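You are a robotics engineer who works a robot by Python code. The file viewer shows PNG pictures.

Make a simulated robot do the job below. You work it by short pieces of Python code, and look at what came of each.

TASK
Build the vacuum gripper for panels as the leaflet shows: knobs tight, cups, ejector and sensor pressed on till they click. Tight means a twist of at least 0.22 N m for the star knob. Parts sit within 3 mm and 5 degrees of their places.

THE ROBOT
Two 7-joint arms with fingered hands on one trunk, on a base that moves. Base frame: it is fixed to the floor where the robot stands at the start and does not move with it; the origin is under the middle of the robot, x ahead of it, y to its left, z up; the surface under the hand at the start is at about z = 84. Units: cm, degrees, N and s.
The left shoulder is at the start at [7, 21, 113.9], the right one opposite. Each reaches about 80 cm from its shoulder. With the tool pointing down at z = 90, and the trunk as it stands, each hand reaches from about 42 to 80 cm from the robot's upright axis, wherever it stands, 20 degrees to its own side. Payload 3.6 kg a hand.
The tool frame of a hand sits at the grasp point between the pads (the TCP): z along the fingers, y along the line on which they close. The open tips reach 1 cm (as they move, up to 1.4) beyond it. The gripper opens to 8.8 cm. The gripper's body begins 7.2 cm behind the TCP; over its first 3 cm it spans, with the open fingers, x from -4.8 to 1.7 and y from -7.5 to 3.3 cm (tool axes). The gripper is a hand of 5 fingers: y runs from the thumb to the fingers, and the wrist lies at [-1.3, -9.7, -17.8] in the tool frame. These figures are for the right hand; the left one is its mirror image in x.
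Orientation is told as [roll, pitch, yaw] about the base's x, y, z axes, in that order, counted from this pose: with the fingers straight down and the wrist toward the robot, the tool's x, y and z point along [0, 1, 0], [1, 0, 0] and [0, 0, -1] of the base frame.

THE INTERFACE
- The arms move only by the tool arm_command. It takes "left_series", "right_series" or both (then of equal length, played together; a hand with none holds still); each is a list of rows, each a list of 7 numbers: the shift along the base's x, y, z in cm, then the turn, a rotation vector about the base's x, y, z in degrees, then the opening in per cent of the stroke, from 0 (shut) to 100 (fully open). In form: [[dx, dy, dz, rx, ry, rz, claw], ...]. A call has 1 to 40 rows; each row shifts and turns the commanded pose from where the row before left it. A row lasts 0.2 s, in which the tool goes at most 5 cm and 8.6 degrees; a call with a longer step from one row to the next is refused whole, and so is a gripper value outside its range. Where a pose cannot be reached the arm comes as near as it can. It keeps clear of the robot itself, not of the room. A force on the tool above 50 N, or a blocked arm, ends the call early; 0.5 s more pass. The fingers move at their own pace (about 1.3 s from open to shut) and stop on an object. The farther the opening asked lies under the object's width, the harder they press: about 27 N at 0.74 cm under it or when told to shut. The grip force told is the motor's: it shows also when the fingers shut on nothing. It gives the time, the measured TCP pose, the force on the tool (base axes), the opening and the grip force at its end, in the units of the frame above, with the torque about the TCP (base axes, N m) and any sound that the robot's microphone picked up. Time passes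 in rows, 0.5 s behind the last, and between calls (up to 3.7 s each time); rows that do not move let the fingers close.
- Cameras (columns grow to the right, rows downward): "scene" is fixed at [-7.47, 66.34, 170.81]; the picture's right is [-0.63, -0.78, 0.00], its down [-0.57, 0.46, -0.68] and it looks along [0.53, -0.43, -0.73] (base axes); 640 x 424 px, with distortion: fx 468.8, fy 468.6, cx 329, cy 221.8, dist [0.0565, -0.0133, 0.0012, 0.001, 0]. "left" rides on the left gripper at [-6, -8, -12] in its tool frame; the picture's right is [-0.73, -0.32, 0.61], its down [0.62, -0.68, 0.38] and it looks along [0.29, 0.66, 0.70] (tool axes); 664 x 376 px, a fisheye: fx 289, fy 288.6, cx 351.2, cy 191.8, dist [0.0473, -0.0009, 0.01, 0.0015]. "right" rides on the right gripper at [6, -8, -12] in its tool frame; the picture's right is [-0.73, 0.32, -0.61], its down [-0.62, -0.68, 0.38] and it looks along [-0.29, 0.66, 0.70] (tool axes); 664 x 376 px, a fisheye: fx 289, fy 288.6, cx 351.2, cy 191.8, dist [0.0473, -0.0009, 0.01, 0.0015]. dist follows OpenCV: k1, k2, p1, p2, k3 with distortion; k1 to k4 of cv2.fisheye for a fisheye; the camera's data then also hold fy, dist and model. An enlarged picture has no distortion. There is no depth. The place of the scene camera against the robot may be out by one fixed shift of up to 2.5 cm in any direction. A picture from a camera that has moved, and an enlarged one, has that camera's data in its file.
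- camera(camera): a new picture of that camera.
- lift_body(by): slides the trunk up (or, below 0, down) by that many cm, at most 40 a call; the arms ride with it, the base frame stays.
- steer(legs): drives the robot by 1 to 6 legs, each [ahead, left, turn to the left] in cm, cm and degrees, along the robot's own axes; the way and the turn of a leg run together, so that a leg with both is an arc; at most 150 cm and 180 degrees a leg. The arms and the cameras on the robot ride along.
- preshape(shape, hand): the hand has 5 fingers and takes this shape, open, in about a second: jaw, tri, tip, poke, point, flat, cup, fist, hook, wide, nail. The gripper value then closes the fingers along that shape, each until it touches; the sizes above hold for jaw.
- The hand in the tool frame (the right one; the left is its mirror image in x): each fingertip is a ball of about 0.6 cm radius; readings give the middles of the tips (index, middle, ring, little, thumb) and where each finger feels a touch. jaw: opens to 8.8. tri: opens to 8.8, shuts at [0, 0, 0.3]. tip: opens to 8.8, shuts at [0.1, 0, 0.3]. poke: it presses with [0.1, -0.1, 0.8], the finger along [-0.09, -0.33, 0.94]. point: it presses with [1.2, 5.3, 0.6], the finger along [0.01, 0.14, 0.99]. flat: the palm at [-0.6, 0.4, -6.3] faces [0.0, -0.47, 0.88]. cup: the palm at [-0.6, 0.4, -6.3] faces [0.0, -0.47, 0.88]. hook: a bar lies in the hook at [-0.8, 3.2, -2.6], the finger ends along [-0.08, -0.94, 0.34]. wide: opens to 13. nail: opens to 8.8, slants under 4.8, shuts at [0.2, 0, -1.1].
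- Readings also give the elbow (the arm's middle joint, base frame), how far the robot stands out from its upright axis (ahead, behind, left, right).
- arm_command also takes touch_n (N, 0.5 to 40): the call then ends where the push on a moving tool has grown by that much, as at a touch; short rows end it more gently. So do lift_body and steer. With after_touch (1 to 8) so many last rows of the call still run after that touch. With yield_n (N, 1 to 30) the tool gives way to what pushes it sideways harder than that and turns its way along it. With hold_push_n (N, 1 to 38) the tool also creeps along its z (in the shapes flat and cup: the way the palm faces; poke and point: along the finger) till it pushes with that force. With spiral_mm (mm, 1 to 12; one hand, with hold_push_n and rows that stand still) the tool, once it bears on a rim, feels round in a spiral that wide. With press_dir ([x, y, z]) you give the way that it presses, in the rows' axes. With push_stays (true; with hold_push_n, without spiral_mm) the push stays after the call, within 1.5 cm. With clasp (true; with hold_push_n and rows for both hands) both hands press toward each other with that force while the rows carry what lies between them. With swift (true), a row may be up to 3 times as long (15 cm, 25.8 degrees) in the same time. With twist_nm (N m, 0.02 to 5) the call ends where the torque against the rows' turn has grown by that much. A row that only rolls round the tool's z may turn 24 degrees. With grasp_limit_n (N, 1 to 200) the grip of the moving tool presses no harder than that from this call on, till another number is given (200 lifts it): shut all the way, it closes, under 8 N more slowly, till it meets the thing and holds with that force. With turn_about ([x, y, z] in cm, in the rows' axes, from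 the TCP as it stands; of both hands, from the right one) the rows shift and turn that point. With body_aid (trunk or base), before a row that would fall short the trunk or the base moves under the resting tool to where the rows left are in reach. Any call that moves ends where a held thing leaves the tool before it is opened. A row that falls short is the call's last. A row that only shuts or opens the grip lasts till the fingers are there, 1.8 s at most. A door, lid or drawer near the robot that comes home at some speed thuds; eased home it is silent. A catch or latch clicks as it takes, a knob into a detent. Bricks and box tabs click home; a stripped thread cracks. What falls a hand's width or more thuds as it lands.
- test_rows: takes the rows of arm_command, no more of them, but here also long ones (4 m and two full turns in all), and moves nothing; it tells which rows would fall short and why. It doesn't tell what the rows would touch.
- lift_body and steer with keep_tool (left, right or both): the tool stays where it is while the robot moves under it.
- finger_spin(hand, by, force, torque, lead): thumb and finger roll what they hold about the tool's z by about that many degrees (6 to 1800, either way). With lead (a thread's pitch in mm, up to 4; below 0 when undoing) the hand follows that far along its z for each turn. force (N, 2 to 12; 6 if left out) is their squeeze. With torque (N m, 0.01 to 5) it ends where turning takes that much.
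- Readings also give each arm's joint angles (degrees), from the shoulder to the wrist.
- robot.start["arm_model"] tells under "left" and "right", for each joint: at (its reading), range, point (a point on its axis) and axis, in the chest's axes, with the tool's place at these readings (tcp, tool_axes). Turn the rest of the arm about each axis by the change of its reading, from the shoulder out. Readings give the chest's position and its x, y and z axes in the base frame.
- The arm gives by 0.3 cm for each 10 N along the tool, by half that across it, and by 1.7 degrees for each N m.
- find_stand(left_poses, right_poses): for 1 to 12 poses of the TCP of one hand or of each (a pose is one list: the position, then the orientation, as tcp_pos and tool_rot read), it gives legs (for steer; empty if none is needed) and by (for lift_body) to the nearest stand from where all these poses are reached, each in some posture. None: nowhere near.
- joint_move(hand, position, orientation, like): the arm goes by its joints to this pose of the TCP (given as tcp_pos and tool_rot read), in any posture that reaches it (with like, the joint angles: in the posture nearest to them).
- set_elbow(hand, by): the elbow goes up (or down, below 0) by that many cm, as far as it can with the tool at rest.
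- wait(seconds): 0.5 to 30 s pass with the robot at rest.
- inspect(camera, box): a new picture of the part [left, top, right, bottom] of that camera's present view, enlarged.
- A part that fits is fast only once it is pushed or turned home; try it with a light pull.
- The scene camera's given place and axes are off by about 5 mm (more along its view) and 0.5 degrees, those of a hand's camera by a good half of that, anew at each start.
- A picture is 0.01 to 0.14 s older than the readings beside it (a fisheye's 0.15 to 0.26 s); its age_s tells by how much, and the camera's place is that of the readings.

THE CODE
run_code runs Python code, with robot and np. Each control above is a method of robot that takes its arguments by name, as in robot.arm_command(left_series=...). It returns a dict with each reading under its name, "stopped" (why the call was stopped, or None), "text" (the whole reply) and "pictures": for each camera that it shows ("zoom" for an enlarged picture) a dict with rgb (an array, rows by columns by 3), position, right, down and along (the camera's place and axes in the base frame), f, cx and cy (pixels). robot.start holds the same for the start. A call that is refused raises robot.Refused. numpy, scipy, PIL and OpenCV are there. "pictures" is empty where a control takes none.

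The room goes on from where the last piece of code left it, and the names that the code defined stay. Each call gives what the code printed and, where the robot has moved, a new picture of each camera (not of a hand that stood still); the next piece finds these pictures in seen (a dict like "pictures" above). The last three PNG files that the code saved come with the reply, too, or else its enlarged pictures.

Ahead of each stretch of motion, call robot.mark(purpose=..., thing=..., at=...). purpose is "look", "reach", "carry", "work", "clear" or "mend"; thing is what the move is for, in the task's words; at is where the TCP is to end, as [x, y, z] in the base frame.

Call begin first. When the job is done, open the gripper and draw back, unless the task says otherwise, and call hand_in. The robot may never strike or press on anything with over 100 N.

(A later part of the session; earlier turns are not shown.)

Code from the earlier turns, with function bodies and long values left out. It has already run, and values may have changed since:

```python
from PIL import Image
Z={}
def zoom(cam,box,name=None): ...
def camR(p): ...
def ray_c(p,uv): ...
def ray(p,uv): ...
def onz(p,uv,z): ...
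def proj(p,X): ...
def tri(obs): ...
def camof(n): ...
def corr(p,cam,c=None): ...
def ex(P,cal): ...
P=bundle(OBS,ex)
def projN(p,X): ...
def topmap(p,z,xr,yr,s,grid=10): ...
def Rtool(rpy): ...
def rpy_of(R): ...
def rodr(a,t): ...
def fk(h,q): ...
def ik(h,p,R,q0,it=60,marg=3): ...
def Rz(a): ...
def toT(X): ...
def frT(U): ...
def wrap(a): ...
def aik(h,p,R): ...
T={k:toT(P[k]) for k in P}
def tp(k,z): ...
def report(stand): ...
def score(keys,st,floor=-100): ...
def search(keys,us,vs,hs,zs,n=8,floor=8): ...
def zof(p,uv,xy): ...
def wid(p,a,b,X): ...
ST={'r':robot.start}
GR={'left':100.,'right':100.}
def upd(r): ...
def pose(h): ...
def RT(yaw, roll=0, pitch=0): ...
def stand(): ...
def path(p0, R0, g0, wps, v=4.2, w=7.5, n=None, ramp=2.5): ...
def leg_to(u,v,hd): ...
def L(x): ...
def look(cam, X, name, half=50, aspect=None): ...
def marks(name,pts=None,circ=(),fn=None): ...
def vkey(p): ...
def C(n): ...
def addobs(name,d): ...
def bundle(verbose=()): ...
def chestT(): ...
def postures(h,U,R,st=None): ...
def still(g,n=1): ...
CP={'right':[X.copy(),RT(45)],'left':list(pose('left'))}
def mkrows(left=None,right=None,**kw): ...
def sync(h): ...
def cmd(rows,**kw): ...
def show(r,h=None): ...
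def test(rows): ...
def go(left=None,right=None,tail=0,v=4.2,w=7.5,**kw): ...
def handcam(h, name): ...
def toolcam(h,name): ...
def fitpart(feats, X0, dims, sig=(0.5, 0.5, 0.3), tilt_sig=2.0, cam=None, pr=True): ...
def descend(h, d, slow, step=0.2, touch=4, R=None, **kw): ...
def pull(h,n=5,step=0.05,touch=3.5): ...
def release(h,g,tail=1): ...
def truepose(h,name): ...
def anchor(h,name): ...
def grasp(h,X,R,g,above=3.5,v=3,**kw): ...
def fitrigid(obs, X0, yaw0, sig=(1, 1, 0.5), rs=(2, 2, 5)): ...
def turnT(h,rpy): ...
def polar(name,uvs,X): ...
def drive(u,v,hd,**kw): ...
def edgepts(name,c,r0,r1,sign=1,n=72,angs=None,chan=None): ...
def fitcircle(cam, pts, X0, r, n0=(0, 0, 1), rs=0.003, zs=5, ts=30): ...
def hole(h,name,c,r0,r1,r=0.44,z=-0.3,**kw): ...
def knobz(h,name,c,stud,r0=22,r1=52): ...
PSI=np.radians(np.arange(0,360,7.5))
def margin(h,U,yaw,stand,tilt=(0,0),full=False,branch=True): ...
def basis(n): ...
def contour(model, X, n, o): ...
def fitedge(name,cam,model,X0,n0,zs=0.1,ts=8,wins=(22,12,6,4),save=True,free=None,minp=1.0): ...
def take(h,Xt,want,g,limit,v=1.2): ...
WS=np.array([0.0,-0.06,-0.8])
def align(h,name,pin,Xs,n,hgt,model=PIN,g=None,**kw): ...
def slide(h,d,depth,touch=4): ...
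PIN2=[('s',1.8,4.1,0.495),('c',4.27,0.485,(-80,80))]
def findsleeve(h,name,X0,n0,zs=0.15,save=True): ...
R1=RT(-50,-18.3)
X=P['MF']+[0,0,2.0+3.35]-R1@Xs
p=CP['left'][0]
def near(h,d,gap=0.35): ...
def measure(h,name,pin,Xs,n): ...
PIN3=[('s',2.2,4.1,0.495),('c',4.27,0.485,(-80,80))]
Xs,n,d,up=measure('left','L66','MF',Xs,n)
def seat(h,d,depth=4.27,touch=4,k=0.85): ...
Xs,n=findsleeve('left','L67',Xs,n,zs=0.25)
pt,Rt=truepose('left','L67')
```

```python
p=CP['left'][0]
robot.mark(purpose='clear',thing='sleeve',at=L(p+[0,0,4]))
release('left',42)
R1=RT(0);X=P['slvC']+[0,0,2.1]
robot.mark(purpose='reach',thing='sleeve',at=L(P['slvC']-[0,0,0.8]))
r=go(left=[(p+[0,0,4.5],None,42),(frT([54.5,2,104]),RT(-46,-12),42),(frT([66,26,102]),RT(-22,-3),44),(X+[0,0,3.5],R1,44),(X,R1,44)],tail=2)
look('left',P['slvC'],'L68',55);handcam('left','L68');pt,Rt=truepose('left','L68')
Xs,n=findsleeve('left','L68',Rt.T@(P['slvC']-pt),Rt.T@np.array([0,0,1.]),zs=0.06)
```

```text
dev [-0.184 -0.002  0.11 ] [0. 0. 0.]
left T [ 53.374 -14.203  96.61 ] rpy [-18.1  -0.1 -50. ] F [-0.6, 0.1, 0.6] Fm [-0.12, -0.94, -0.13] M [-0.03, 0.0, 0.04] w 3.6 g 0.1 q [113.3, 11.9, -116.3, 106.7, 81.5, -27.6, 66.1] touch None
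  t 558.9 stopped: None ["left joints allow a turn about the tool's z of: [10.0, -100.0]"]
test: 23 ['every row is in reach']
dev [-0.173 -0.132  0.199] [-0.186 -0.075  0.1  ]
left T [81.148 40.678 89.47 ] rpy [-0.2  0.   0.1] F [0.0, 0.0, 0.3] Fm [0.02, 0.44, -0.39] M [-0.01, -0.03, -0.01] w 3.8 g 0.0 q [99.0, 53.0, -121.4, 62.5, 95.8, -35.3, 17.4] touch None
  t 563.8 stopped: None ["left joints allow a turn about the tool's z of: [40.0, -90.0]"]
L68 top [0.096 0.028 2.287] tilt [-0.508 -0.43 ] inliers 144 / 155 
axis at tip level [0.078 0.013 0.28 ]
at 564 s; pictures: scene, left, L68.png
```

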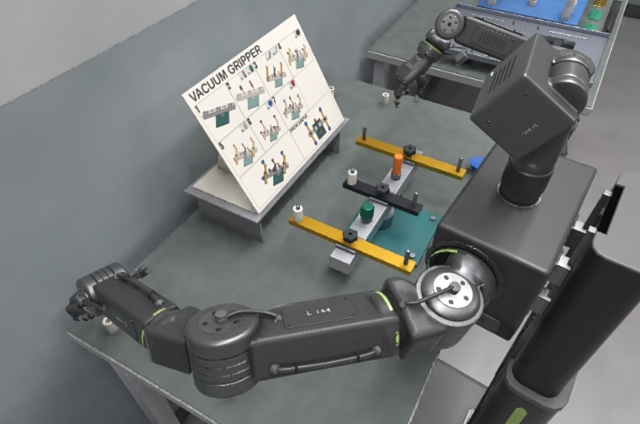

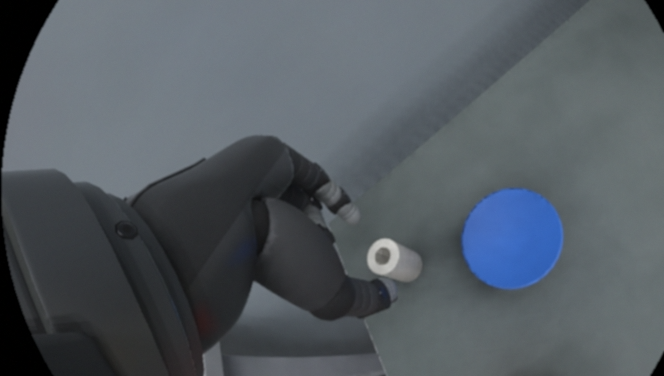

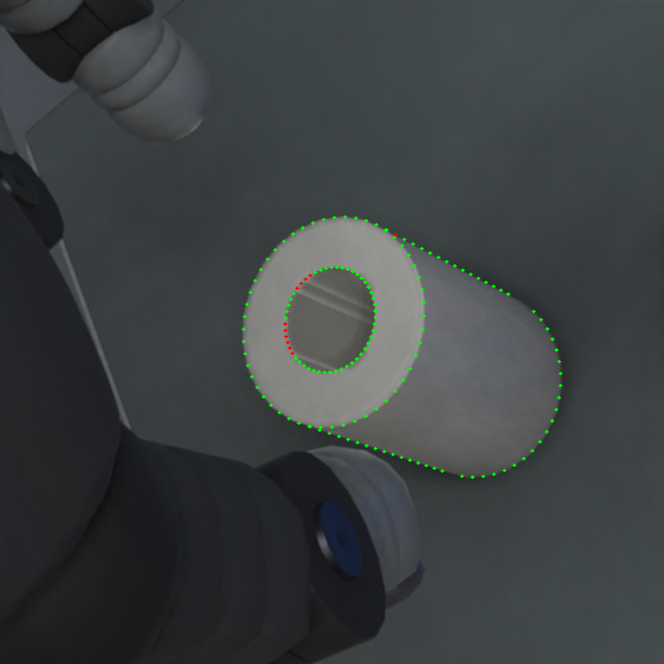

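```python
Z['L68f']=seen['left']
r=take('left',Xs,np.array([-0.03,-0.1,-0.8]),38,7)
look('left',pose('left')[0]-[0,0,0.5],'L69',55);handcam('left','L69')
XsL,nL=findsleeve('left','L69',WS,(0,0,-1))
for st in[(13,-33,0,114),(13,-30,0,114),(14,-30,-5,114),(12,-33,5,114),(14,-27,-5,114),(14,-27,-10,114)]:
    print(st,[(k,max((round(margin('right',T[k]+[0,0,dz],y,st)),y) for y in(-30,-15,0,15,30,45,60,75,90))) for k,dz in(('slvE',-.8),('slvD',-.8),('RF',4),('RF',-1.5))])
zoom('scene',[460,105,600,245],'S69')
```

```text
move [ 0.128  0.124 -3.087]
test: 8 ['every row is in reach']
dev [-0.036 -0.02   0.007] [-0.139 -0.056  0.075]
left T [81.37 40.88 86.24] rpy [-0.2  0.   0.1] F [-0.4, -0.3, 0.5] Fm [-0.15, -0.01, -0.08] M [0.0, 0.01, 0.03] w 1.72 g 7.1 q [93.9, 51.5, -120.0, 59.1, 96.8, -32.1, 15.8] touch [[-0.14, 1.16, 0.31], None, None, None, [0.02, -0.92, 0.17]]
  t 567.1 stopped: None ["left joints allow a turn about the tool's z of: [0.0, -80.0]"]
[[-0.05, 1.5, 0.29], [0.68, -0.3, -4.48], [2.04, -0.65, -5.11], [2.97, -0.74, -5.63], [-0.04, -1.37, 0.2]]
L69 top [-0.201 -0.021 -0.968] tilt [-1.007  0.128] inliers 122 / 155 
axis at tip level [-0.18  -0.024  0.28 ]
(13, -33, 0, 114) [('slvE', (33, -15)), ('slvD', (42, 30)), ('RF', (37, 75)), ('RF', (37, 90))]
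(13, -30, 0, 114) [('slvE', (31, -15)), ('slvD', (40, 30)), ('RF', (35, 75)), ('RF', (37, 90))]
(14, -30, -5, 114) [('slvE', (27, -15)), ('slvD', (44, 30)), ('RF', (36, 75)), ('RF', (36, 75))]
(12, -33, 5, 114) [('slvE', (35, 0)), ('slvD', (41, 30)), ('RF', (34, 90)), ('RF', (36, 90))]
(14, -27, -5, 114) [('slvE', (24, -15)), ('slvD', (42, 15)), ('RF', (35, 75)), ('RF', (35, 90))]
(14, -27, -10, 114) [('slvE', (10, -15)), ('slvD', (42, 30)), ('RF', (36, 75)), ('RF', (39, 75))]
at 567 s; pictures: scene, left, L69.png
```

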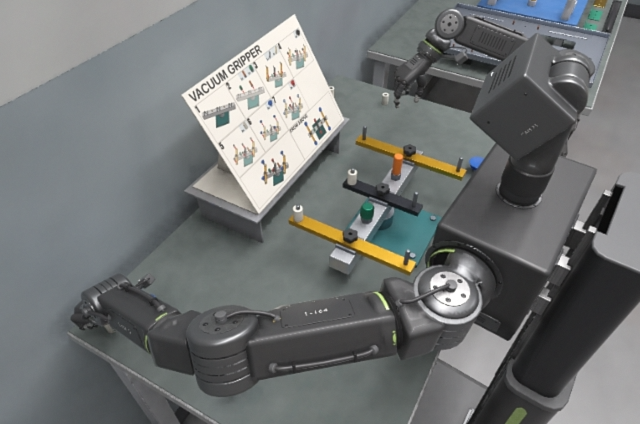

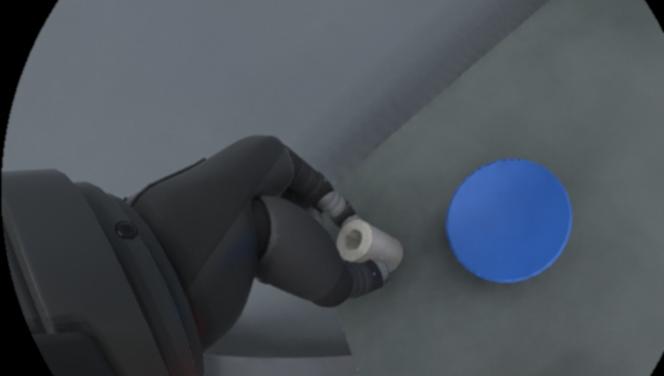

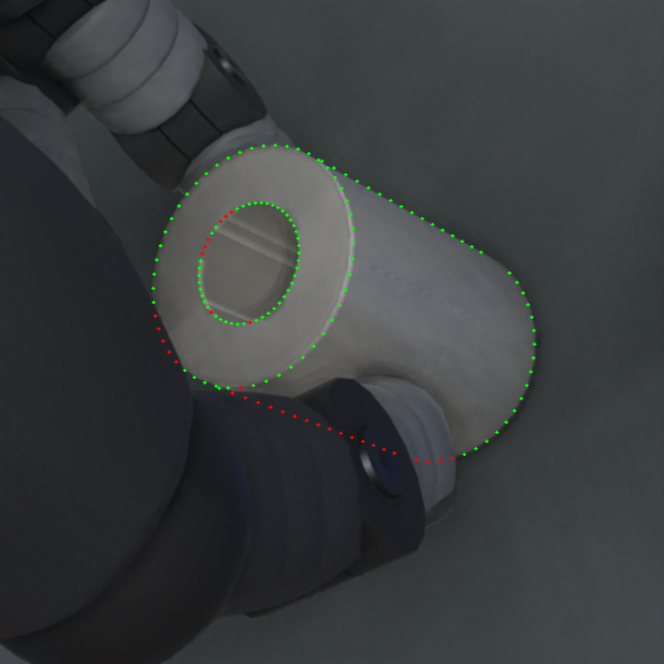

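```python
p=CP['left'][0];X=frT([57,44,104.5])
robot.mark(purpose='carry',thing='sleeve',at=L(X))
r=go(left=[(p+[0,0,5],None,0),(X,RT(-45),0)],v=3.6)
robot.mark(purpose='reach',thing='sleeve',at=L(P['slvE']))
r=drive(13,-30,0)
st=stand();print([(y,round(margin('right',T['slvE']-[0,0,.8],y,st))) for y in(-30,-15,0,15,30)])
R1=RT(-5);X=P['slvE']+[0,0,2.1]
rows=mkrows(right=[(frT([73,-62,99]),RT(15),44),(X+[0,0,3.5],R1,44),(X,R1,44)]);rows['right_series']+=still(44,2);test(rows)
```

```text
test: 13 ['every row is in reach']
dev [ 0.207  0.127 -0.14 ] [-0.223 -0.014  0.2  ]
left T [ 57.207  44.127 104.36 ] rpy [ -0.2  -0.1 -44.8] F [-1.4, 0.0, -0.4] Fm None M [0.02, -0.02, -0.01] w 1.92 g 2.9 q [123.9, 96.7, -105.4, 101.3, 110.6, -77.5, -33.4] touch [[-0.13, 1.1, 0.29], None, None, None, [0.04, -1.09, 0.23]]
  t 570.4 stopped: None ["left joints allow a turn about the tool's z of: [10.0, -60.0]"]
left T [ 54.245  14.989 104.39 ] rpy [ -0.3   0.  -39.5] F [-0.3, 1.1, 0.3] Fm None M [0.02, -0.01, 0.01] w 1.9 g 3.0 q [123.8, 96.7, -105.3, 101.5, 110.4, -77.6, -33.2] touch [[-0.09, 1.08, 0.33], None, None, None, [0.04, -1.01, 0.18]]
right T [ 55.845 -68.46  104.23 ] rpy [-0.1  0.1 60. ] F [0.4, -0.1, 0.0] Fm None M [-0.03, -0.02, 0.0] w 4.37 g 0.0 q [-24.6, 91.5, 37.9, 103.2, 120.4, -76.0, -45.5] touch None
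  t 572.7 stopped: None []
stand (np.float64(13.3), np.float64(-30.3), 0.2, 114.04)
[(-30, 29), (-15, 33), (0, 32), (15, 25), (30, 13)]
test: 15 ['right hand would fall short: row 11, 12, 13 (row 11: joint 1, 2 at its end (1 is at the shoulder); short by 2.9 cm and 3.0 degrees; another posture of the arm reaches the last pose; with body_aid the robot looks for a place from which the rows are in reach)']
at 573 s; pictures: scene, right, left
```

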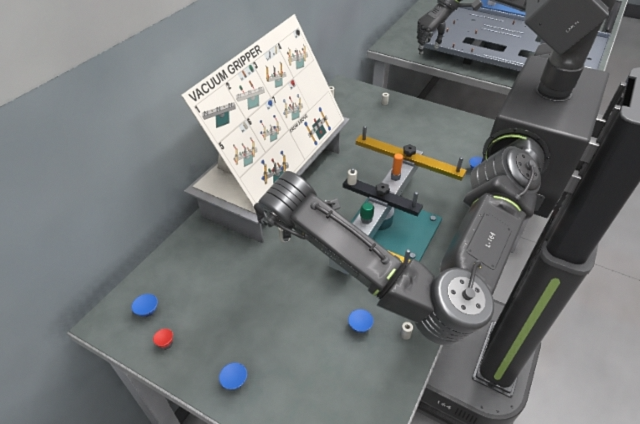

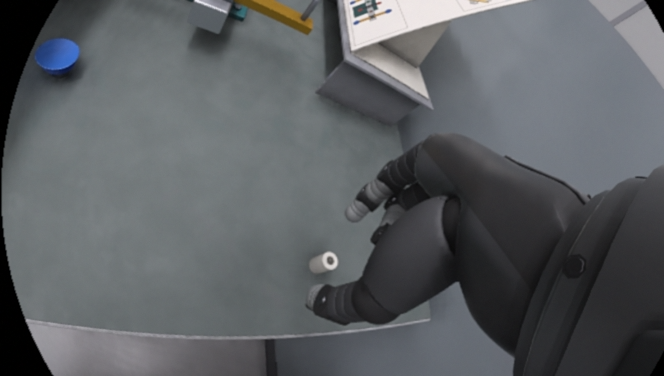

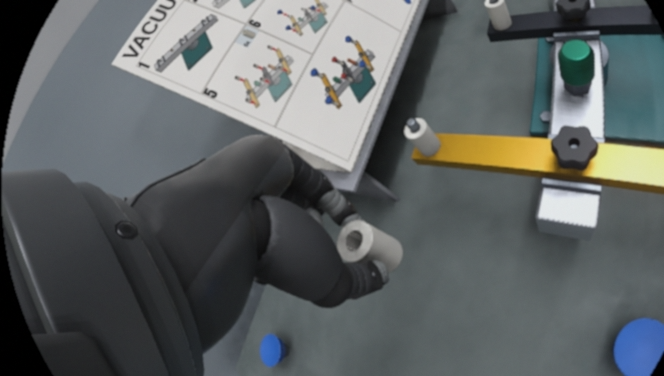

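```python
def jplan(h,U,R,ref=None):
    global PSI
    keep=PSI;PSI=np.radians(np.arange(0,360,2.5));Q,mg,el,W=postures(h,U,R);PSI=keep
    ok=(Q[:,0]>40)&(Q[:,2]<-40)&(Q[:,5]<0)&(el[:,2]<10);i=np.argmax(np.where(ok,mg,-99));q1=Q[i]
    c0,Rc=chestT();q0=np.array(ST['r'][h+'_joint angles']);pa=[];eb=[]
    for t_ in np.linspace(0,1,11):
        pp,RR,pts,axs=fk(h,q0+(q1-q0)*t_);pa.append(toT(c0+Rc@pp));eb.append(toT(c0+Rc@pts[3]))
    print('posture',q1.round(0),'margin',round(mg[i]));print(np.c_[pa,eb].round(1));return q1,np.array(pa)
def jmove(h,U,R,q1):
    r=upd(robot.joint_move(hand=h,position=L(frT(U)),orientation=L(rpy_of(R)),like=L(q1)));CP[h]=[(frT(U)+pose(h)[0])/2,R];show(r,h);return r
Ut=T['slvE']+[-1,0,7];q1,pa=jplan('right',Ut,R1)
if pa[:,0].max()<84 and pa[:,2].min()>92 and pa[:,1].max()<-50:
    r=jmove('right',Ut,R1,q1)
    r=go(right=[(X,R1,44)],v=2,tail=2)
    look('right',P['slvE'],'R70',55);handcam('right','R70');pt,Rt=truepose('right','R70')
    Xs,n=findsleeve('right','R70',Rt.T@(P['slvE']-pt),Rt.T@np.array([0,0,1.]),zs=0.06)
```

```text
posture [  99.   39. -113.   64.   82.  -47.   39.] margin 34
[[ 55.9 -68.6 104.3  23.9 -82.1 115.5]
 [ 56.7 -71.2 101.   23.1 -82.2 112.6]
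 [ 58.1 -72.   97.2  23.6 -81.8 109.7]
 [ 60.2 -70.9  93.4  25.2 -81.1 107. ]
 [ 62.8 -68.4  90.   27.9 -80.  105. ]
 [ 65.7 -65.   87.5  31.3 -78.5 104. ]
 [ 68.9 -61.4  86.   35.1 -76.8 104.2]
 [ 72.1 -58.5  85.6  38.8 -74.9 105.8]
 [ 75.5 -56.9  86.5  42.1 -72.8 108.6]
 [ 79.3 -57.3  89.2  44.6 -70.6 112.4]
 [ 83.3 -59.5  94.2  46.  -68.5 117.1]]
at 573 s; pictures: none, as the robot has not moved
```

```python
for Ut,y in(([64,-64,106],35),([70,-62,108],20),([60,-66,105],45)):
    q1,pa=jplan('right',Ut,RT(y))
```

```text
posture [ 134.   75. -124.  102.  109.  -60.  -11.] margin 21
[[ 55.9 -68.6 104.3  23.9 -82.1 115.5]
 [ 56.2 -68.9 103.6  23.5 -82.1 114.6]
 [ 56.7 -68.6 103.   23.7 -82.1 113.7]
 [ 57.6 -67.7 102.5  24.3 -82.  112.9]
 [ 58.6 -66.4 102.2  25.3 -81.9 112.5]
 [ 59.8 -65.  102.1  26.6 -81.7 112.5]
 [ 60.9 -63.6 102.4  27.9 -81.4 113.1]
 [ 61.9 -62.5 102.9  29.  -81.1 114.2]
 [ 62.8 -62.2 103.7  29.7 -80.8 115.9]
 [ 63.5 -62.6 104.8  29.9 -80.6 117.9]
 [ 64.  -64.  106.   29.4 -80.4 120.1]]
posture [ 129.   63. -120.   94.  102.  -57.    9.] margin 24
[[ 55.9 -68.6 104.3  23.9 -82.1 115.5]
 [ 56.3 -69.4 103.2  23.4 -82.2 114. ]
 [ 57.3 -69.1 102.1  23.8 -82.1 112.4]
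 [ 58.7 -67.8 101.1  24.9 -81.8 111.1]
 [ 60.5 -65.9 100.6  26.7 -81.4 110.4]
 [ 62.4 -63.6 100.6  28.9 -80.9 110.4]
 [ 64.2 -61.4 101.1  31.1 -80.3 111.4]
 [ 66.  -59.7 102.   33.1 -79.6 113.3]
 [ 67.5 -59.  103.4  34.5 -78.9 116.1]
 [ 68.9 -59.7 105.4  34.9 -78.2 119.4]
 [ 70.  -62.  108.   34.3 -77.5 123.1]]
posture [ 135.   83. -123.  105.  113.  -66.  -26.] margin 15
[[ 55.9 -68.6 104.3  23.9 -82.1 115.5]
 [ 56.  -68.8 104.   23.6 -82.1 115.1]
 [ 56.2 -68.7 103.7  23.6 -82.1 114.6]
 [ 56.6 -68.3 103.4  23.8 -82.1 114.2]
 [ 57.2 -67.7 103.2  24.2 -82.1 113.9]
 [ 57.8 -66.9 103.1  24.8 -82.  113.8]
 [ 58.4 -66.2 103.3  25.5 -81.9 114. ]
 [ 58.9 -65.6 103.5  26.  -81.8 114.5]
 [ 59.4 -65.3 103.9  26.4 -81.7 115.3]
 [ 59.8 -65.4 104.4  26.5 -81.6 116.3]
 [ 60.  -66.  105.   26.3 -81.6 117.4]]
at 573 s; pictures: none, as the robot has not moved
```

```python
Ut=[71,-62,103];q1,pa=jplan('right',Ut,RT(15))
assert pa[:,2].min()>95 and pa[:,1].max()<-52
r=jmove('right',Ut,RT(15),q1)
r=go(right=[(X+[0,0,3.5]+frT([-1,0,0]),R1,44),(X,R1,44)],v=3.4,tail=2)
look('right',P['slvE'],'R70',55);handcam('right','R70');pt,Rt=truepose('right','R70')
Xs,n=findsleeve('right','R70',Rt.T@(P['slvE']-pt),Rt.T@np.array([0,0,1.]),zs=0.06)
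```

```text
posture [ 119.   64. -116.   96.   92.  -53.   18.] margin 28
[[ 55.9 -68.6 104.3  23.9 -82.1 115.5]
 [ 56.4 -69.5 102.8  23.4 -82.2 114. ]
 [ 57.4 -69.4 101.2  23.7 -82.1 112.5]
 [ 58.8 -68.4  99.8  24.7 -81.9 111.1]
 [ 60.5 -66.7  98.8  26.4 -81.5 110.2]
 [ 62.4 -64.6  98.2  28.4 -81.  110. ]
 [ 64.4 -62.4  98.2  30.6 -80.4 110.6]
 [ 66.2 -60.7  98.6  32.6 -79.7 112.1]
 [ 68.  -59.8  99.5  34.3 -79.  114.4]
 [ 69.6 -60.2 100.9  35.2 -78.4 117.3]
 [ 71.  -62.  103.   35.2 -77.7 120.7]]
right T [ 70.972 -61.985 102.95 ] rpy [ 0.1  0.2 14.8] F [-0.6, 0.6, -0.4] Fm None M [-0.02, 0.01, -0.04] w 4.36 g 0.1 q [-33.6, 134.4, 18.7, 96.0, 121.0, -30.1, 8.2] touch None
  t 577.6 stopped: None []
test: 11 ['right hand would fall short: row 7, 8, 9 (row 7: joint 1, 2 at its end (1 is at the shoulder); short by 2.9 cm and 0.0 degrees; another posture of the arm reaches the last pose; with body_aid the robot looks for a place from which the rows are in reach)']
Traceback (most recent call last):
  File "code125", line 5, in <module>
    r=go(right=[(X+[0,0,3.5]+frT([-1,0,0]),R1,44),(X,R1,44)],v=3.4,tail=2)
  File "code29", line 33, in go
    if not test(rows): raise RuntimeError('rows fall short; nothing moved')
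                       ^^^^^^^^^^^^^^^^^^^^^^^^^^^^^^^^^^^^^^^^^^^^^^^^^^^^
RuntimeError: rows fall short; nothing moved
at 578 s; pictures: scene, right, left
```

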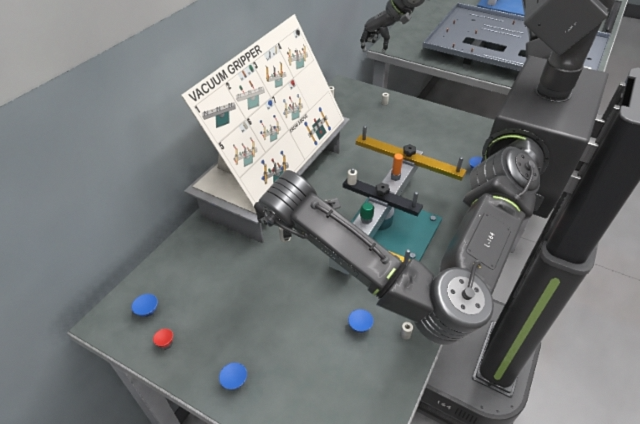

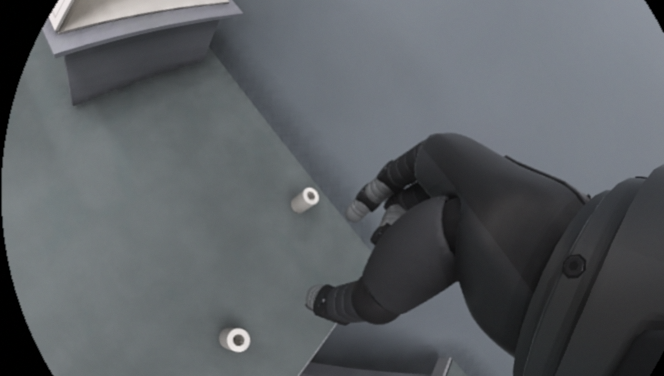

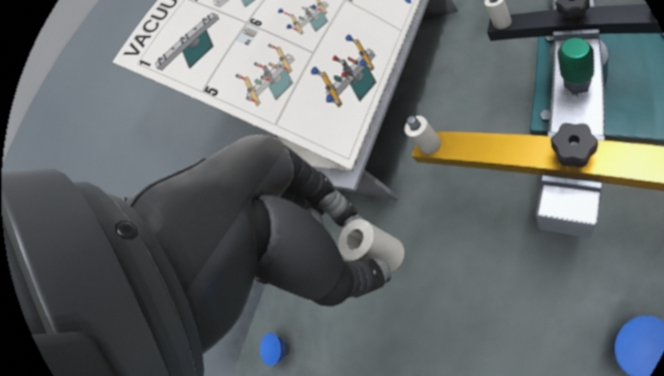

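```python
print(ST['r']['right_joint angles'],toT(ST['r']['right_elbow']))
c0,Rc=chestT();q0=np.array(ST['r']['right_joint angles'])
def jcands(h,U,R):
    Q,mg,el,W=postures(h,U,R);q0=np.array(ST['r'][h+'_joint angles']);out=[]
    for i in np.where((mg>5)&(Q[:,0]>30)&(Q[:,5]<0))[0]:
        pa=np.array([toT(c0+Rc@fk(h,q0+(Q[i]-q0)*t_)[0]) for t_ in np.linspace(0,1,13)])
        out.append((Q[i].round(0),round(mg[i]),pa.min(0).round(0),pa.max(0).round(0)))
    return out
for U,y in(([82,-59.5,98],-5),([71,-62,103],15),([60,-66,104],45)):
    print(U);[print(' ',o) for o in jcands('right',U,RT(y))]
for U,y in(([84.2,-59.5,86.4],-5),([84.2,-59.5,86.4],-20),([66.6,-65,86.4],20)):
    Q,mg,el,W=postures('right',U,RT(y));m=(Q[:,0]<30)&(Q[:,5]<0);i=np.argmax(np.where(m,mg,-99));print(U,y,Q[i].round(0),mg[i])
```

```text
[-33.6, 134.4, 18.7, 96.0, 121.0, -30.1, 8.2] [ 34.699 -72.591 130.94 ]
[82, -59.5, 98]
  (array([114., -17., 131.,  70., -96., -41., -50.]), 6, array([  27., -121.,   85.]), array([ 82., -59., 150.]))
  (array([ 117.,  -14.,  138.,   70., -103.,  -37.,  -49.]), 9, array([  22., -121.,   83.]), array([ 82., -59., 152.]))
  (array([ 116.,   36., -135.,   70.,   97.,  -41.,   40.]), 12, array([ 61., -86.,  84.]), array([ 82., -58., 105.]))
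  (array([ 112.,   39., -126.,   70.,   91.,  -45.,   40.]), 21, array([ 62., -87.,  85.]), array([ 82., -59., 105.]))
  (array([ 107.,   41., -117.,   70.,   85.,  -49.,   40.]), 30, array([ 62., -87.,  86.]), array([ 82., -60., 105.]))
  (array([ 102.,   42., -107.,   70.,   79.,  -54.,   39.]), 27, array([ 62., -87.,  87.]), array([ 82., -60., 105.]))
  (array([ 96.,  43., -97.,  70.,  74., -58.,  38.]), 23, array([ 62., -87.,  88.]), array([ 82., -60., 106.]))
  (array([ 91.,  44., -87.,  70.,  68., -62.,  36.]), 19, array([ 62., -87.,  89.]), array([ 82., -60., 106.]))
  (array([ 85.,  43., -77.,  70.,  63., -66.,  34.]), 15, array([ 63., -87.,  89.]), array([ 82., -60., 106.]))
  (array([ 80.,  42., -67.,  70.,  58., -70.,  32.]), 11, array([ 63., -88.,  90.]), array([ 82., -60., 106.]))
  (array([ 75.,  40., -58.,  70.,  53., -74.,  29.]), 7, array([ 63., -88.,  90.]), array([ 82., -60., 106.]))
[71, -62, 103]
  (array([131., -16., 132.,  96., -88., -58., -91.]), 7, array([  20., -116.,   91.]), array([ 73., -62., 153.]))
  (array([135., -12., 138.,  96., -93., -52., -91.]), 9, array([  15., -116.,   89.]), array([ 73., -62., 156.]))
  (array([ 135.,   58., -138.,   96.,  101.,  -44.,   17.]), 9, array([ 60., -83.,  94.]), array([ 71., -61., 106.]))
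  (array([ 127.,   62., -126.,   96.,   95.,  -50.,   18.]), 21, array([ 60., -83.,  95.]), array([ 71., -62., 107.]))
  (array([ 116.,   64., -111.,   96.,   90.,  -56.,   18.]), 25, array([ 60., -83.,  96.]), array([ 71., -62., 107.]))
  (array([103.,  66., -95.,  96.,  85., -61.,  18.]), 20, array([ 61., -83.,  97.]), array([ 71., -62., 107.]))
  (array([ 90.,  65., -78.,  96.,  81., -67.,  17.]), 14, array([ 61., -82.,  98.]), array([ 71., -62., 107.]))
  (array([ 79.,  63., -62.,  96.,  76., -72.,  16.]), 9, array([ 62., -81.,  98.]), array([ 71., -62., 106.]))
[60, -66, 104]
  (array([ 141.,   -4.,  130.,  105., -105.,  -74., -126.]), 7, array([  10., -113.,   90.]), array([ 73., -62., 156.]))
  (array([ 145.,    0.,  135.,  105., -110.,  -68., -124.]), 12, array([   6., -112.,   88.]), array([ 73., -62., 158.]))
  (array([ 149.,    4.,  140.,  105., -116.,  -62., -121.]), 7, array([   1., -110.,   86.]), array([ 73., -62., 161.]))
  (array([ 117.,   84., -105.,  105.,  111.,  -67.,  -25.]), 14, array([ 56., -82., 101.]), array([ 71., -62., 108.]))
  (array([ 67.,  83., -50., 105., 106., -73., -23.]), 8, array([ 58., -77., 103.]), array([ 71., -62., 107.]))
[84.2, -59.5, 86.4] -5 [-75. 157.  26.  57. 118. -21.  33.] -10.02490645292005
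[84.2, -59.5, 86.4] -20 [-77. 156.  36.  57.  92. -34.  64.] -11.423798080455825
[66.6, -65, 86.4] 20 [ 25.  60. -21. 101.  63. -64.   1.] 17.196900234373174
at 578 s; pictures: none, as the robot has not moved
```

```python
PSI=np.radians(np.arange(0,360,3))
for U,y in(([65,-65,102],40),([64,-65,100],30),([63,-65,102],30)):
    print(U,y);[print(' ',o) for o in jcands('right',U,RT(y)) if o[0][2]<0]
PSI=np.radians(np.arange(0,360,7.5))
```

```text
[65, -65, 102] 40
  (array([ 140.,   71., -141.,   98.,  119.,  -51.,  -25.]), 6, array([ 58., -84.,  96.]), array([ 71., -62., 107.]))
  (array([ 135.,   72., -135.,   98.,  116.,  -53.,  -24.]), 12, array([ 58., -84.,  96.]), array([ 71., -62., 107.]))
  (array([ 130.,   74., -127.,   98.,  114.,  -55.,  -23.]), 20, array([ 58., -83.,  97.]), array([ 71., -62., 108.]))
  (array([ 123.,   75., -118.,   98.,  111.,  -57.,  -22.]), 24, array([ 58., -83.,  98.]), array([ 71., -62., 108.]))
  (array([ 115.,   76., -109.,   98.,  109.,  -59.,  -21.]), 22, array([ 58., -83.,  98.]), array([ 71., -62., 107.]))
  (array([106.,  76., -98.,  98., 107., -62., -20.]), 19, array([ 59., -83.,  99.]), array([ 71., -62., 107.]))
  (array([ 96.,  76., -87.,  98., 104., -64., -19.]), 17, array([ 59., -82.,  99.]), array([ 71., -62., 107.]))
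  (array([ 87.,  76., -76.,  98., 102., -66., -19.]), 15, array([ 59., -81., 100.]), array([ 71., -62., 107.]))
  (array([ 79.,  75., -65.,  98., 100., -68., -18.]), 13, array([ 60., -80., 100.]), array([ 71., -62., 107.]))
  (array([ 71.,  74., -56.,  98.,  98., -71., -18.]), 10, array([ 60., -80., 100.]), array([ 71., -62., 107.]))
  (array([ 65.,  73., -48.,  98.,  96., -73., -17.]), 8, array([ 60., -79., 100.]), array([ 71., -62., 107.]))
  (array([ 60.,  71., -41.,  98.,  94., -75., -17.]), 6, array([ 61., -79., 101.]), array([ 71., -62., 107.]))
[64, -65, 100] 30
  (array([ 139.,   76., -139.,  106.,  104.,  -49.,   -6.]), 8, array([ 57., -84.,  96.]), array([ 71., -62., 107.]))
  (array([ 131.,   77., -130.,  106.,  102.,  -51.,   -6.]), 17, array([ 57., -83.,  96.]), array([ 71., -62., 107.]))
  (array([ 122.,   79., -119.,  106.,  100.,  -54.,   -5.]), 27, array([ 58., -83.,  97.]), array([ 71., -62., 107.]))
  (array([ 111.,   80., -106.,  106.,   98.,  -56.,   -5.]), 25, array([ 58., -82.,  97.]), array([ 71., -62., 107.]))
  (array([ 98.,  80., -91., 106.,  96., -59.,  -4.]), 22, array([ 59., -81.,  98.]), array([ 71., -62., 107.]))
  (array([ 85.,  80., -77., 106.,  94., -61.,  -4.]), 20, array([ 59., -80.,  99.]), array([ 71., -62., 107.]))
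  (array([ 73.,  79., -63., 106.,  92., -64.,  -4.]), 17, array([ 60., -79.,  99.]), array([ 71., -62., 106.]))
  (array([ 63.,  78., -52., 106.,  90., -66.,  -4.]), 15, array([ 60., -78.,  99.]), array([ 71., -62., 106.]))
  (array([ 56.,  76., -43., 106.,  88., -68.,  -4.]), 13, array([ 61., -77.,  99.]), array([ 71., -62., 106.]))
  (array([ 50.,  74., -35., 106.,  87., -71.,  -4.]), 10, array([ 61., -77.,  99.]), array([ 71., -62., 106.]))
  (array([ 46.,  72., -29., 106.,  85., -73.,  -4.]), 8, array([ 61., -76.,  99.]), array([ 71., -62., 105.]))
  (array([ 42.,  70., -24., 106.,  83., -76.,  -5.]), 5, array([ 61., -76.,  99.]), array([ 71., -62., 105.]))
[63, -65, 102] 30
  (array([ 141.,   78., -137.,  107.,  103.,  -54.,   -5.]), 10, array([ 57., -83.,  97.]), array([ 71., -62., 108.]))
  (array([ 132.,   79., -127.,  107.,  101.,  -56.,   -5.]), 20, array([ 57., -83.,  98.]), array([ 71., -62., 108.]))
  (array([ 121.,   80., -113.,  107.,   99.,  -58.,   -4.]), 23, array([ 57., -82.,  99.]), array([ 71., -62., 108.]))
  (array([107.,  81., -97., 107.,  97., -61.,  -4.]), 20, array([ 58., -81.,  99.]), array([ 71., -62., 107.]))
  (array([ 91.,  81., -80., 107.,  96., -63.,  -3.]), 18, array([ 59., -80., 100.]), array([ 71., -62., 107.]))
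  (array([ 77.,  80., -65., 107.,  94., -66.,  -3.]), 15, array([ 59., -79., 101.]), array([ 71., -62., 107.]))
  (array([ 66.,  79., -52., 107.,  92., -68.,  -3.]), 13, array([ 60., -78., 101.]), array([ 71., -62., 106.]))
  (array([ 58.,  77., -42., 107.,  90., -71.,  -3.]), 10, array([ 60., -77., 101.]), array([ 71., -62., 106.]))
  (array([ 51.,  76., -34., 107.,  89., -73.,  -3.]), 8, array([ 60., -76., 101.]), array([ 71., -62., 106.]))
  (array([ 47.,  74., -28., 107.,  87., -76.,  -3.]), 5, array([ 60., -76., 101.]), array([ 71., -62., 106.]))
at 578 s; pictures: none, as the robot has not moved
```

```python
robot.mark(purpose='reach',thing='sleeve',at=L(P['slvD']-[0,0,0.8]))
r=jmove('right',[64,-65,100],RT(30),[73,79,-63,106,92,-64,-4])
R1=RT(30);X=P['slvD']+[0,0,2.1]
r=go(right=[(X+[0,0,3],R1,44),(X,R1,44)],v=3.4,tail=2)
look('right',P['slvD'],'R70',55);handcam('right','R70');pt,Rt=truepose('right','R70')
Xs,n=findsleeve('right','R70',Rt.T@(P['slvD']-pt),Rt.T@np.array([0,0,1.]),zs=0.06)
```

```text
right T [ 63.963 -64.944  99.97 ] rpy [-0.2  0.2 30.1] F [0.3, 0.3, -0.1] Fm None M [0.02, 0.01, 0.01] w 4.36 g 0.1 q [68.4, 78.4, -58.2, 105.7, 91.1, -64.5, -4.0] touch None
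  t 580.9 stopped: None []
test: 8 ['every row is in reach']
dev [ 0.045 -0.06  -0.14 ] [-0.219  0.045  0.1  ]
right T [ 66.688 -65.08   89.13 ] rpy [-0.1  0.2 30.1] F [0.3, 1.1, -0.5] Fm [0.04, 0.16, -0.13] M [0.02, 0.01, -0.02] w 3.75 g 0.0 q [57.3, 73.1, -62.7, 98.2, 85.4, -50.4, -8.4] touch None
  t 582.6 stopped: None ["right joints allow a turn about the tool's z of: [70.0, -60.0]"]
R70 top [0.037 0.018 2.028] tilt [ 0.022 -0.553] inliers 149 / 155 
axis at tip level [0.038 0.001 0.28 ]
at 583 s; pictures: scene, right, R70.png
```

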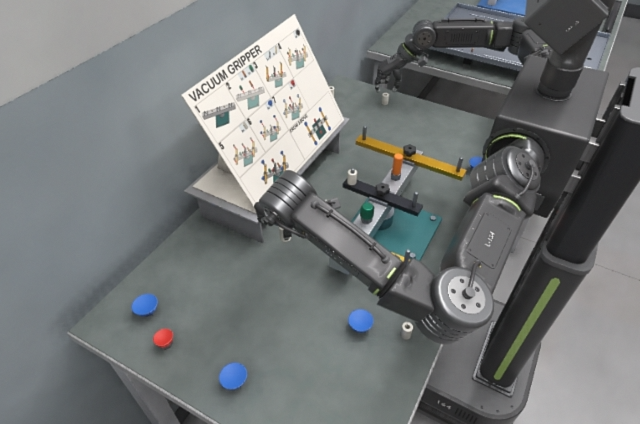

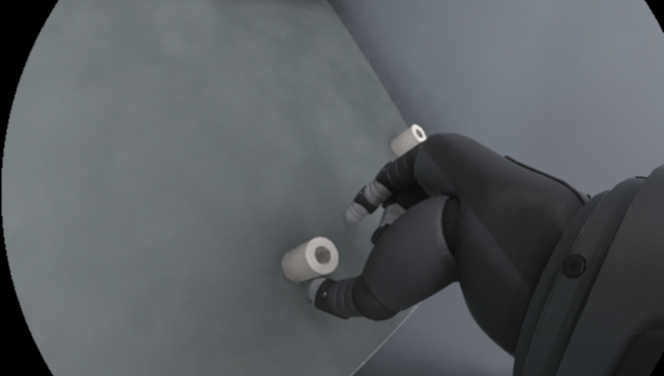

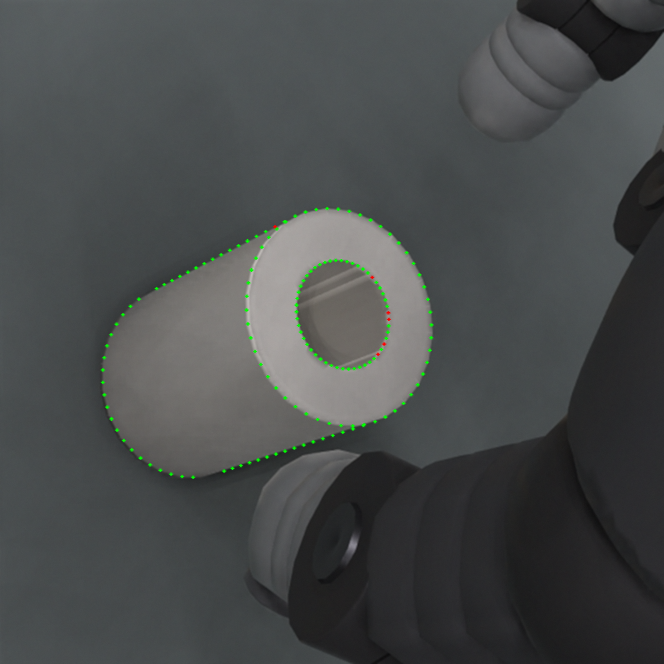

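```python
r=take('right',Xs,np.array([0.04,-0.08,-0.8]),38,7)
look('right',pose('right')[0]-[0,0,0.5],'R71',55);handcam('right','R71')
Xs,n=findsleeve('right','R71',WS,(0,0,-1))
assert abs(Xs[0])<0.3 and r['right_grip_force']>2
R1=RT(70);X=P['RF']+[0,0,2.0+3.35]-R1@Xs;p=CP['right'][0]
robot.mark(purpose='carry',thing='sleeve',at=L(X-[0,0,6.2]))
r=go(right=[(p+[0,0,5],None,0),(frT([61.5,-53,99]),RT(52),0),(X+[0,0,1.0]+frT([0,-4,0]),R1,0),(X,R1,0)],v=3.6,tail=2)
Xs,n,d,up=measure('right','R72','RF',Xs,n)
```

```text
move [ 0.085  0.044 -2.828]
test: 7 ['every row is in reach']
dev [-0.018 -0.005  0.113] [-0.164  0.033  0.075]
right T [ 66.722 -64.997  86.52 ] rpy [-0.1  0.2 30.1] F [-0.3, 0.1, 0.7] Fm [-0.02, -0.08, -0.19] M [0.0, -0.03, -0.01] w 1.87 g 7.1 q [59.2, 72.5, -68.7, 96.8, 85.3, -46.2, -8.8] touch [[0.0, 1.08, 0.31], None, None, None, [0.06, -0.96, 0.21]]
  t 585.4 stopped: None ["right joints allow a turn about the tool's z of: [70.0, -60.0]"]
[[-0.06, 1.42, 0.32], [-0.72, -0.31, -4.24], [-2.1, -0.6, -4.89], [-2.95, -0.72, -5.4], [-0.05, -1.43, 0.23]]
R71 top [ 0.056 -0.008 -0.761] tilt [0.243 0.141] inliers 124 / 155 
axis at tip level [ 0.052 -0.011  0.28 ]
test: 17 ['every row is in reach']
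dev [ 0.171 -0.044 -0.032] [-0.103  0.097 -0.2  ]
right T [ 58.866 -31.294 102.95 ] rpy [ 0.1  0.1 69.8] F [0.5, 0.3, -0.3] Fm [-0.03, 0.34, 0.22] M [-0.01, -0.04, -0.01] w 1.85 g 6.9 q [87.6, 36.9, -73.4, 112.1, 90.1, -67.9, 6.2] touch [[0.09, 1.1, 0.4], None, None, None, [0.02, -1.06, 0.18]]
  t 589.0 stopped: None ["right joints allow a turn about the tool's z of: [140.0, -70.0]"]
R72 top [ 0.075  0.053 -0.78 ] tilt [-0.139  1.341] inliers 124 / 155 
axis at tip level [0.078 0.029 0.28 ]
R72 top [66.066 -6.982 98.394] tilt [ 0.003 -0.002] inliers 54 / 54 
pin [ 58.694 -31.12   98.394] known [ 58.639 -31.239  98.392] part bottom [ 58.74  -31.245 100.528] lean [0.66  1.211] move [-0.046  0.125 -2.134]
at 589 s; pictures: scene, right, R71.png, R72.png
```

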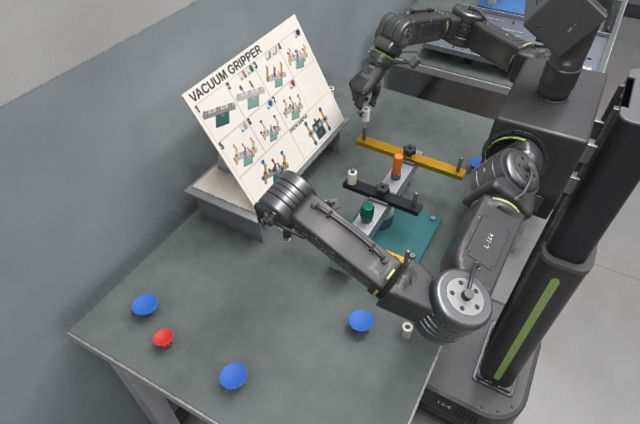

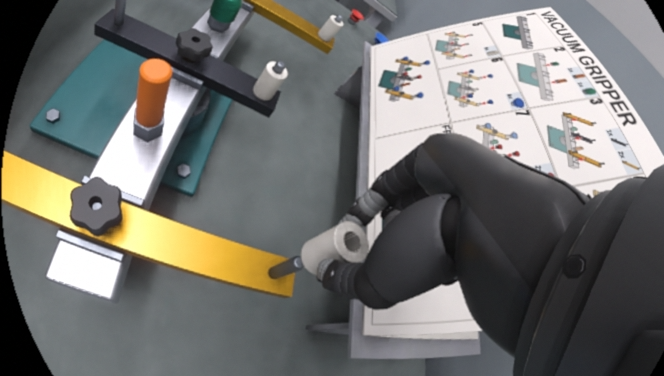

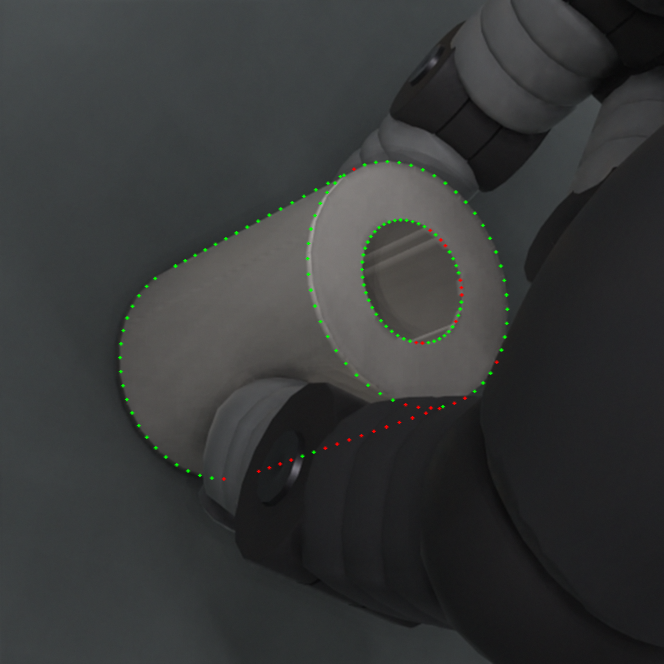

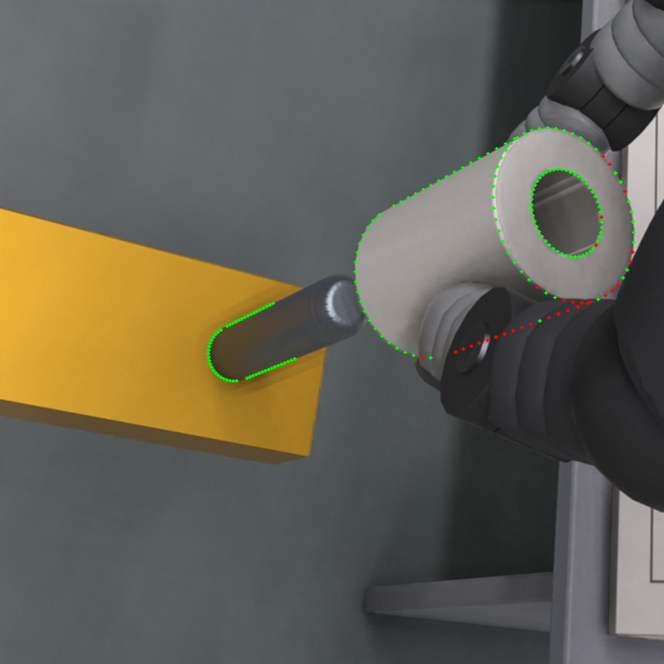

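```python
def finish(h,tag,pin,Xs,n,d,touch=3):
    near(h,d);c=h[0].upper()
    Xs,n,d,up=measure(h,c+tag+'a',pin,Xs,n)
    assert np.hypot(d[0],d[1])<0.45 and -0.7<d[2]<0
    r,s=seat(h,d,touch=touch)
    look(h,P[pin]-[0,0,1.5],c+tag+'b',70);handcam(h,c+tag+'b')
    Xs,n=findsleeve(h,c+tag+'b',Xs,n,zs=0.25);pt,Rt=truepose(h,c+tag+'b');print('sleeve top',toT(pt+Rt@Xs),np.degrees(toT(Rt@n))[:2]);return Xs,n,s
Xs,n,s=finish('right','73','RF',Xs,n,d)
```

```text
dev [ 0.093 -0.041  0.016] [ 0.026 -0.024 -0.15 ]
right T [ 58.793 -31.179 101.2  ] rpy [ 0.   0.  69.8] F [-0.5, 0.6, -1.3] Fm None M [-0.01, 0.0, 0.03] w 1.85 g 7.3 q [85.6, 37.2, -74.5, 112.9, 87.8, -66.3, 6.3] touch [[0.1, 1.1, 0.33], None, None, None, [0.03, -0.98, 0.2]]
  t 590.4 stopped: None ["right joints allow a turn about the tool's z of: [150.0, -80.0]"]
R73a top [ 0.075  0.051 -0.784] tilt [-0.16   1.424] inliers 124 / 155 
axis at tip level [0.078 0.024 0.28 ]
R73a top [66.143 -7.157 98.394] tilt [ 0.003 -0.002] inliers 54 / 54 
pin [ 58.701 -31.311  98.394] known [ 58.639 -31.239  98.392] part bottom [ 58.767 -31.246  98.675] lean [0.612 1.375] move [-0.066 -0.065 -0.281]
test: 19 ['every row is in reach']
resync [0.009 0.113 0.306] [ 0.016  0.082 -0.112]
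right T [ 58.678 -31.09   96.69 ] rpy [ 0.1  0.  69.8] F [0.1, -1.3, 1.0] Fm None M [0.0, 0.01, -0.01] w 1.87 g 6.6 q [80.6, 37.9, -77.0, 114.1, 82.3, -62.6, 6.2] touch [[0.14, 1.06, 0.26], None, None, None, [0.01, -1.02, 0.14]]
  t 594.9 stopped: stopped in row 19 (right hand): the force on the tool changed by as much as was asked; the commanded pose now lies on the row's line, as far along as the tool got ["right joints allow a turn about the tool's z of: [150.0, -90.0]", "stopped in row 19 (right hand): the force on the tool changed by as much as was asked; the commanded pose now lies on the row's line, as far along as the tool got"]
hand went past the tip by 4.23
R73b top [ 0.064 -0.058 -0.851] tilt [ 0.263 -0.347] inliers 105 / 155 
axis at tip level [ 0.059 -0.051  0.28 ]
sleeve top [ 58.547 -31.255  97.61 ] [-0.351 -0.213]
at 595 s; pictures: scene, right, R73a.png, R73b.png
```

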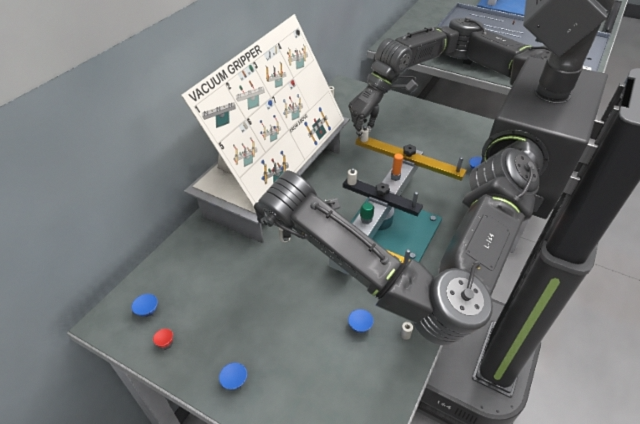

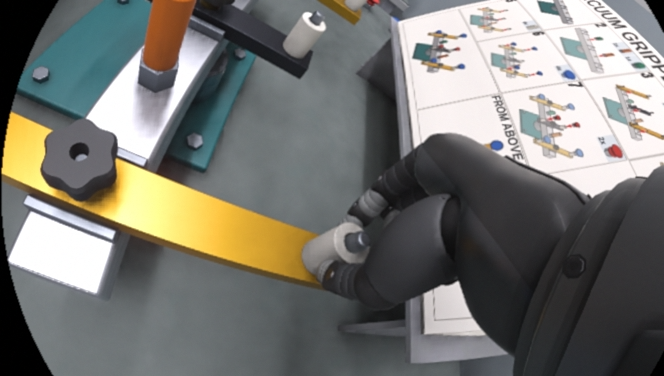

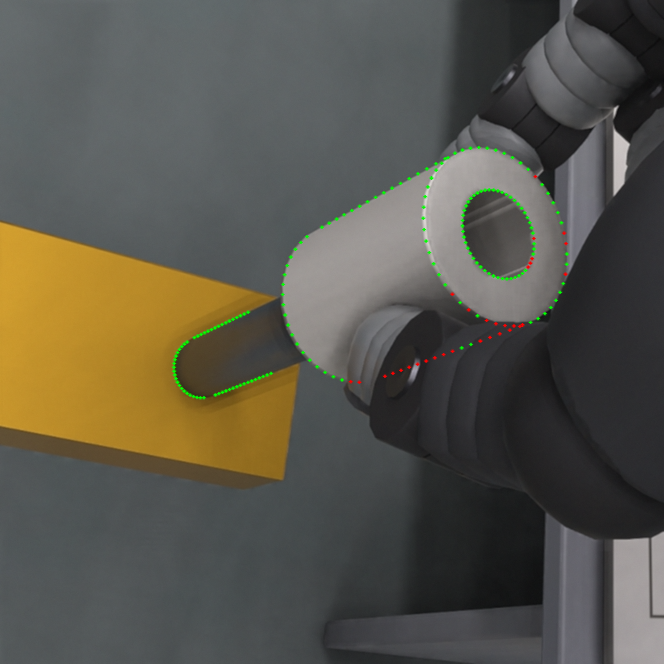

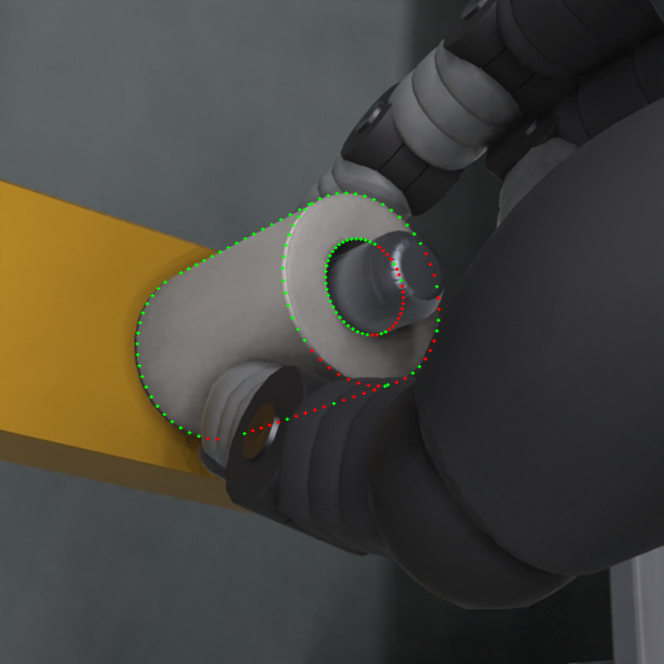

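```python
print([toT(onz(C('L_base'),uv,0)) for uv in[(418,378),(277,585)]])
print('table back edge',[toT(onz(C('L68f'),uv,83.78)) for uv in[(590,2),(365,193)]],toT(onz(C('S8'),(143,123),83.78)))
a=np.array(Z['L_base']['rgb']);Image.fromarray(np.clip(a[330:664,150:520].astype(float)*2.2,0,255).astype(np.uint8)).resize((740,668)).save('wall.png')
```

```text
[array([91.065, 90.019,  0.   ]), array([ 91.206, 148.09 ,  -0.   ])]
table back edge [array([88.534, 15.093, 83.78 ]), array([88.767, 41.128, 83.78 ])] [ 89.017 -73.483  83.78 ]
at 595 s; pictures: wall.png
```

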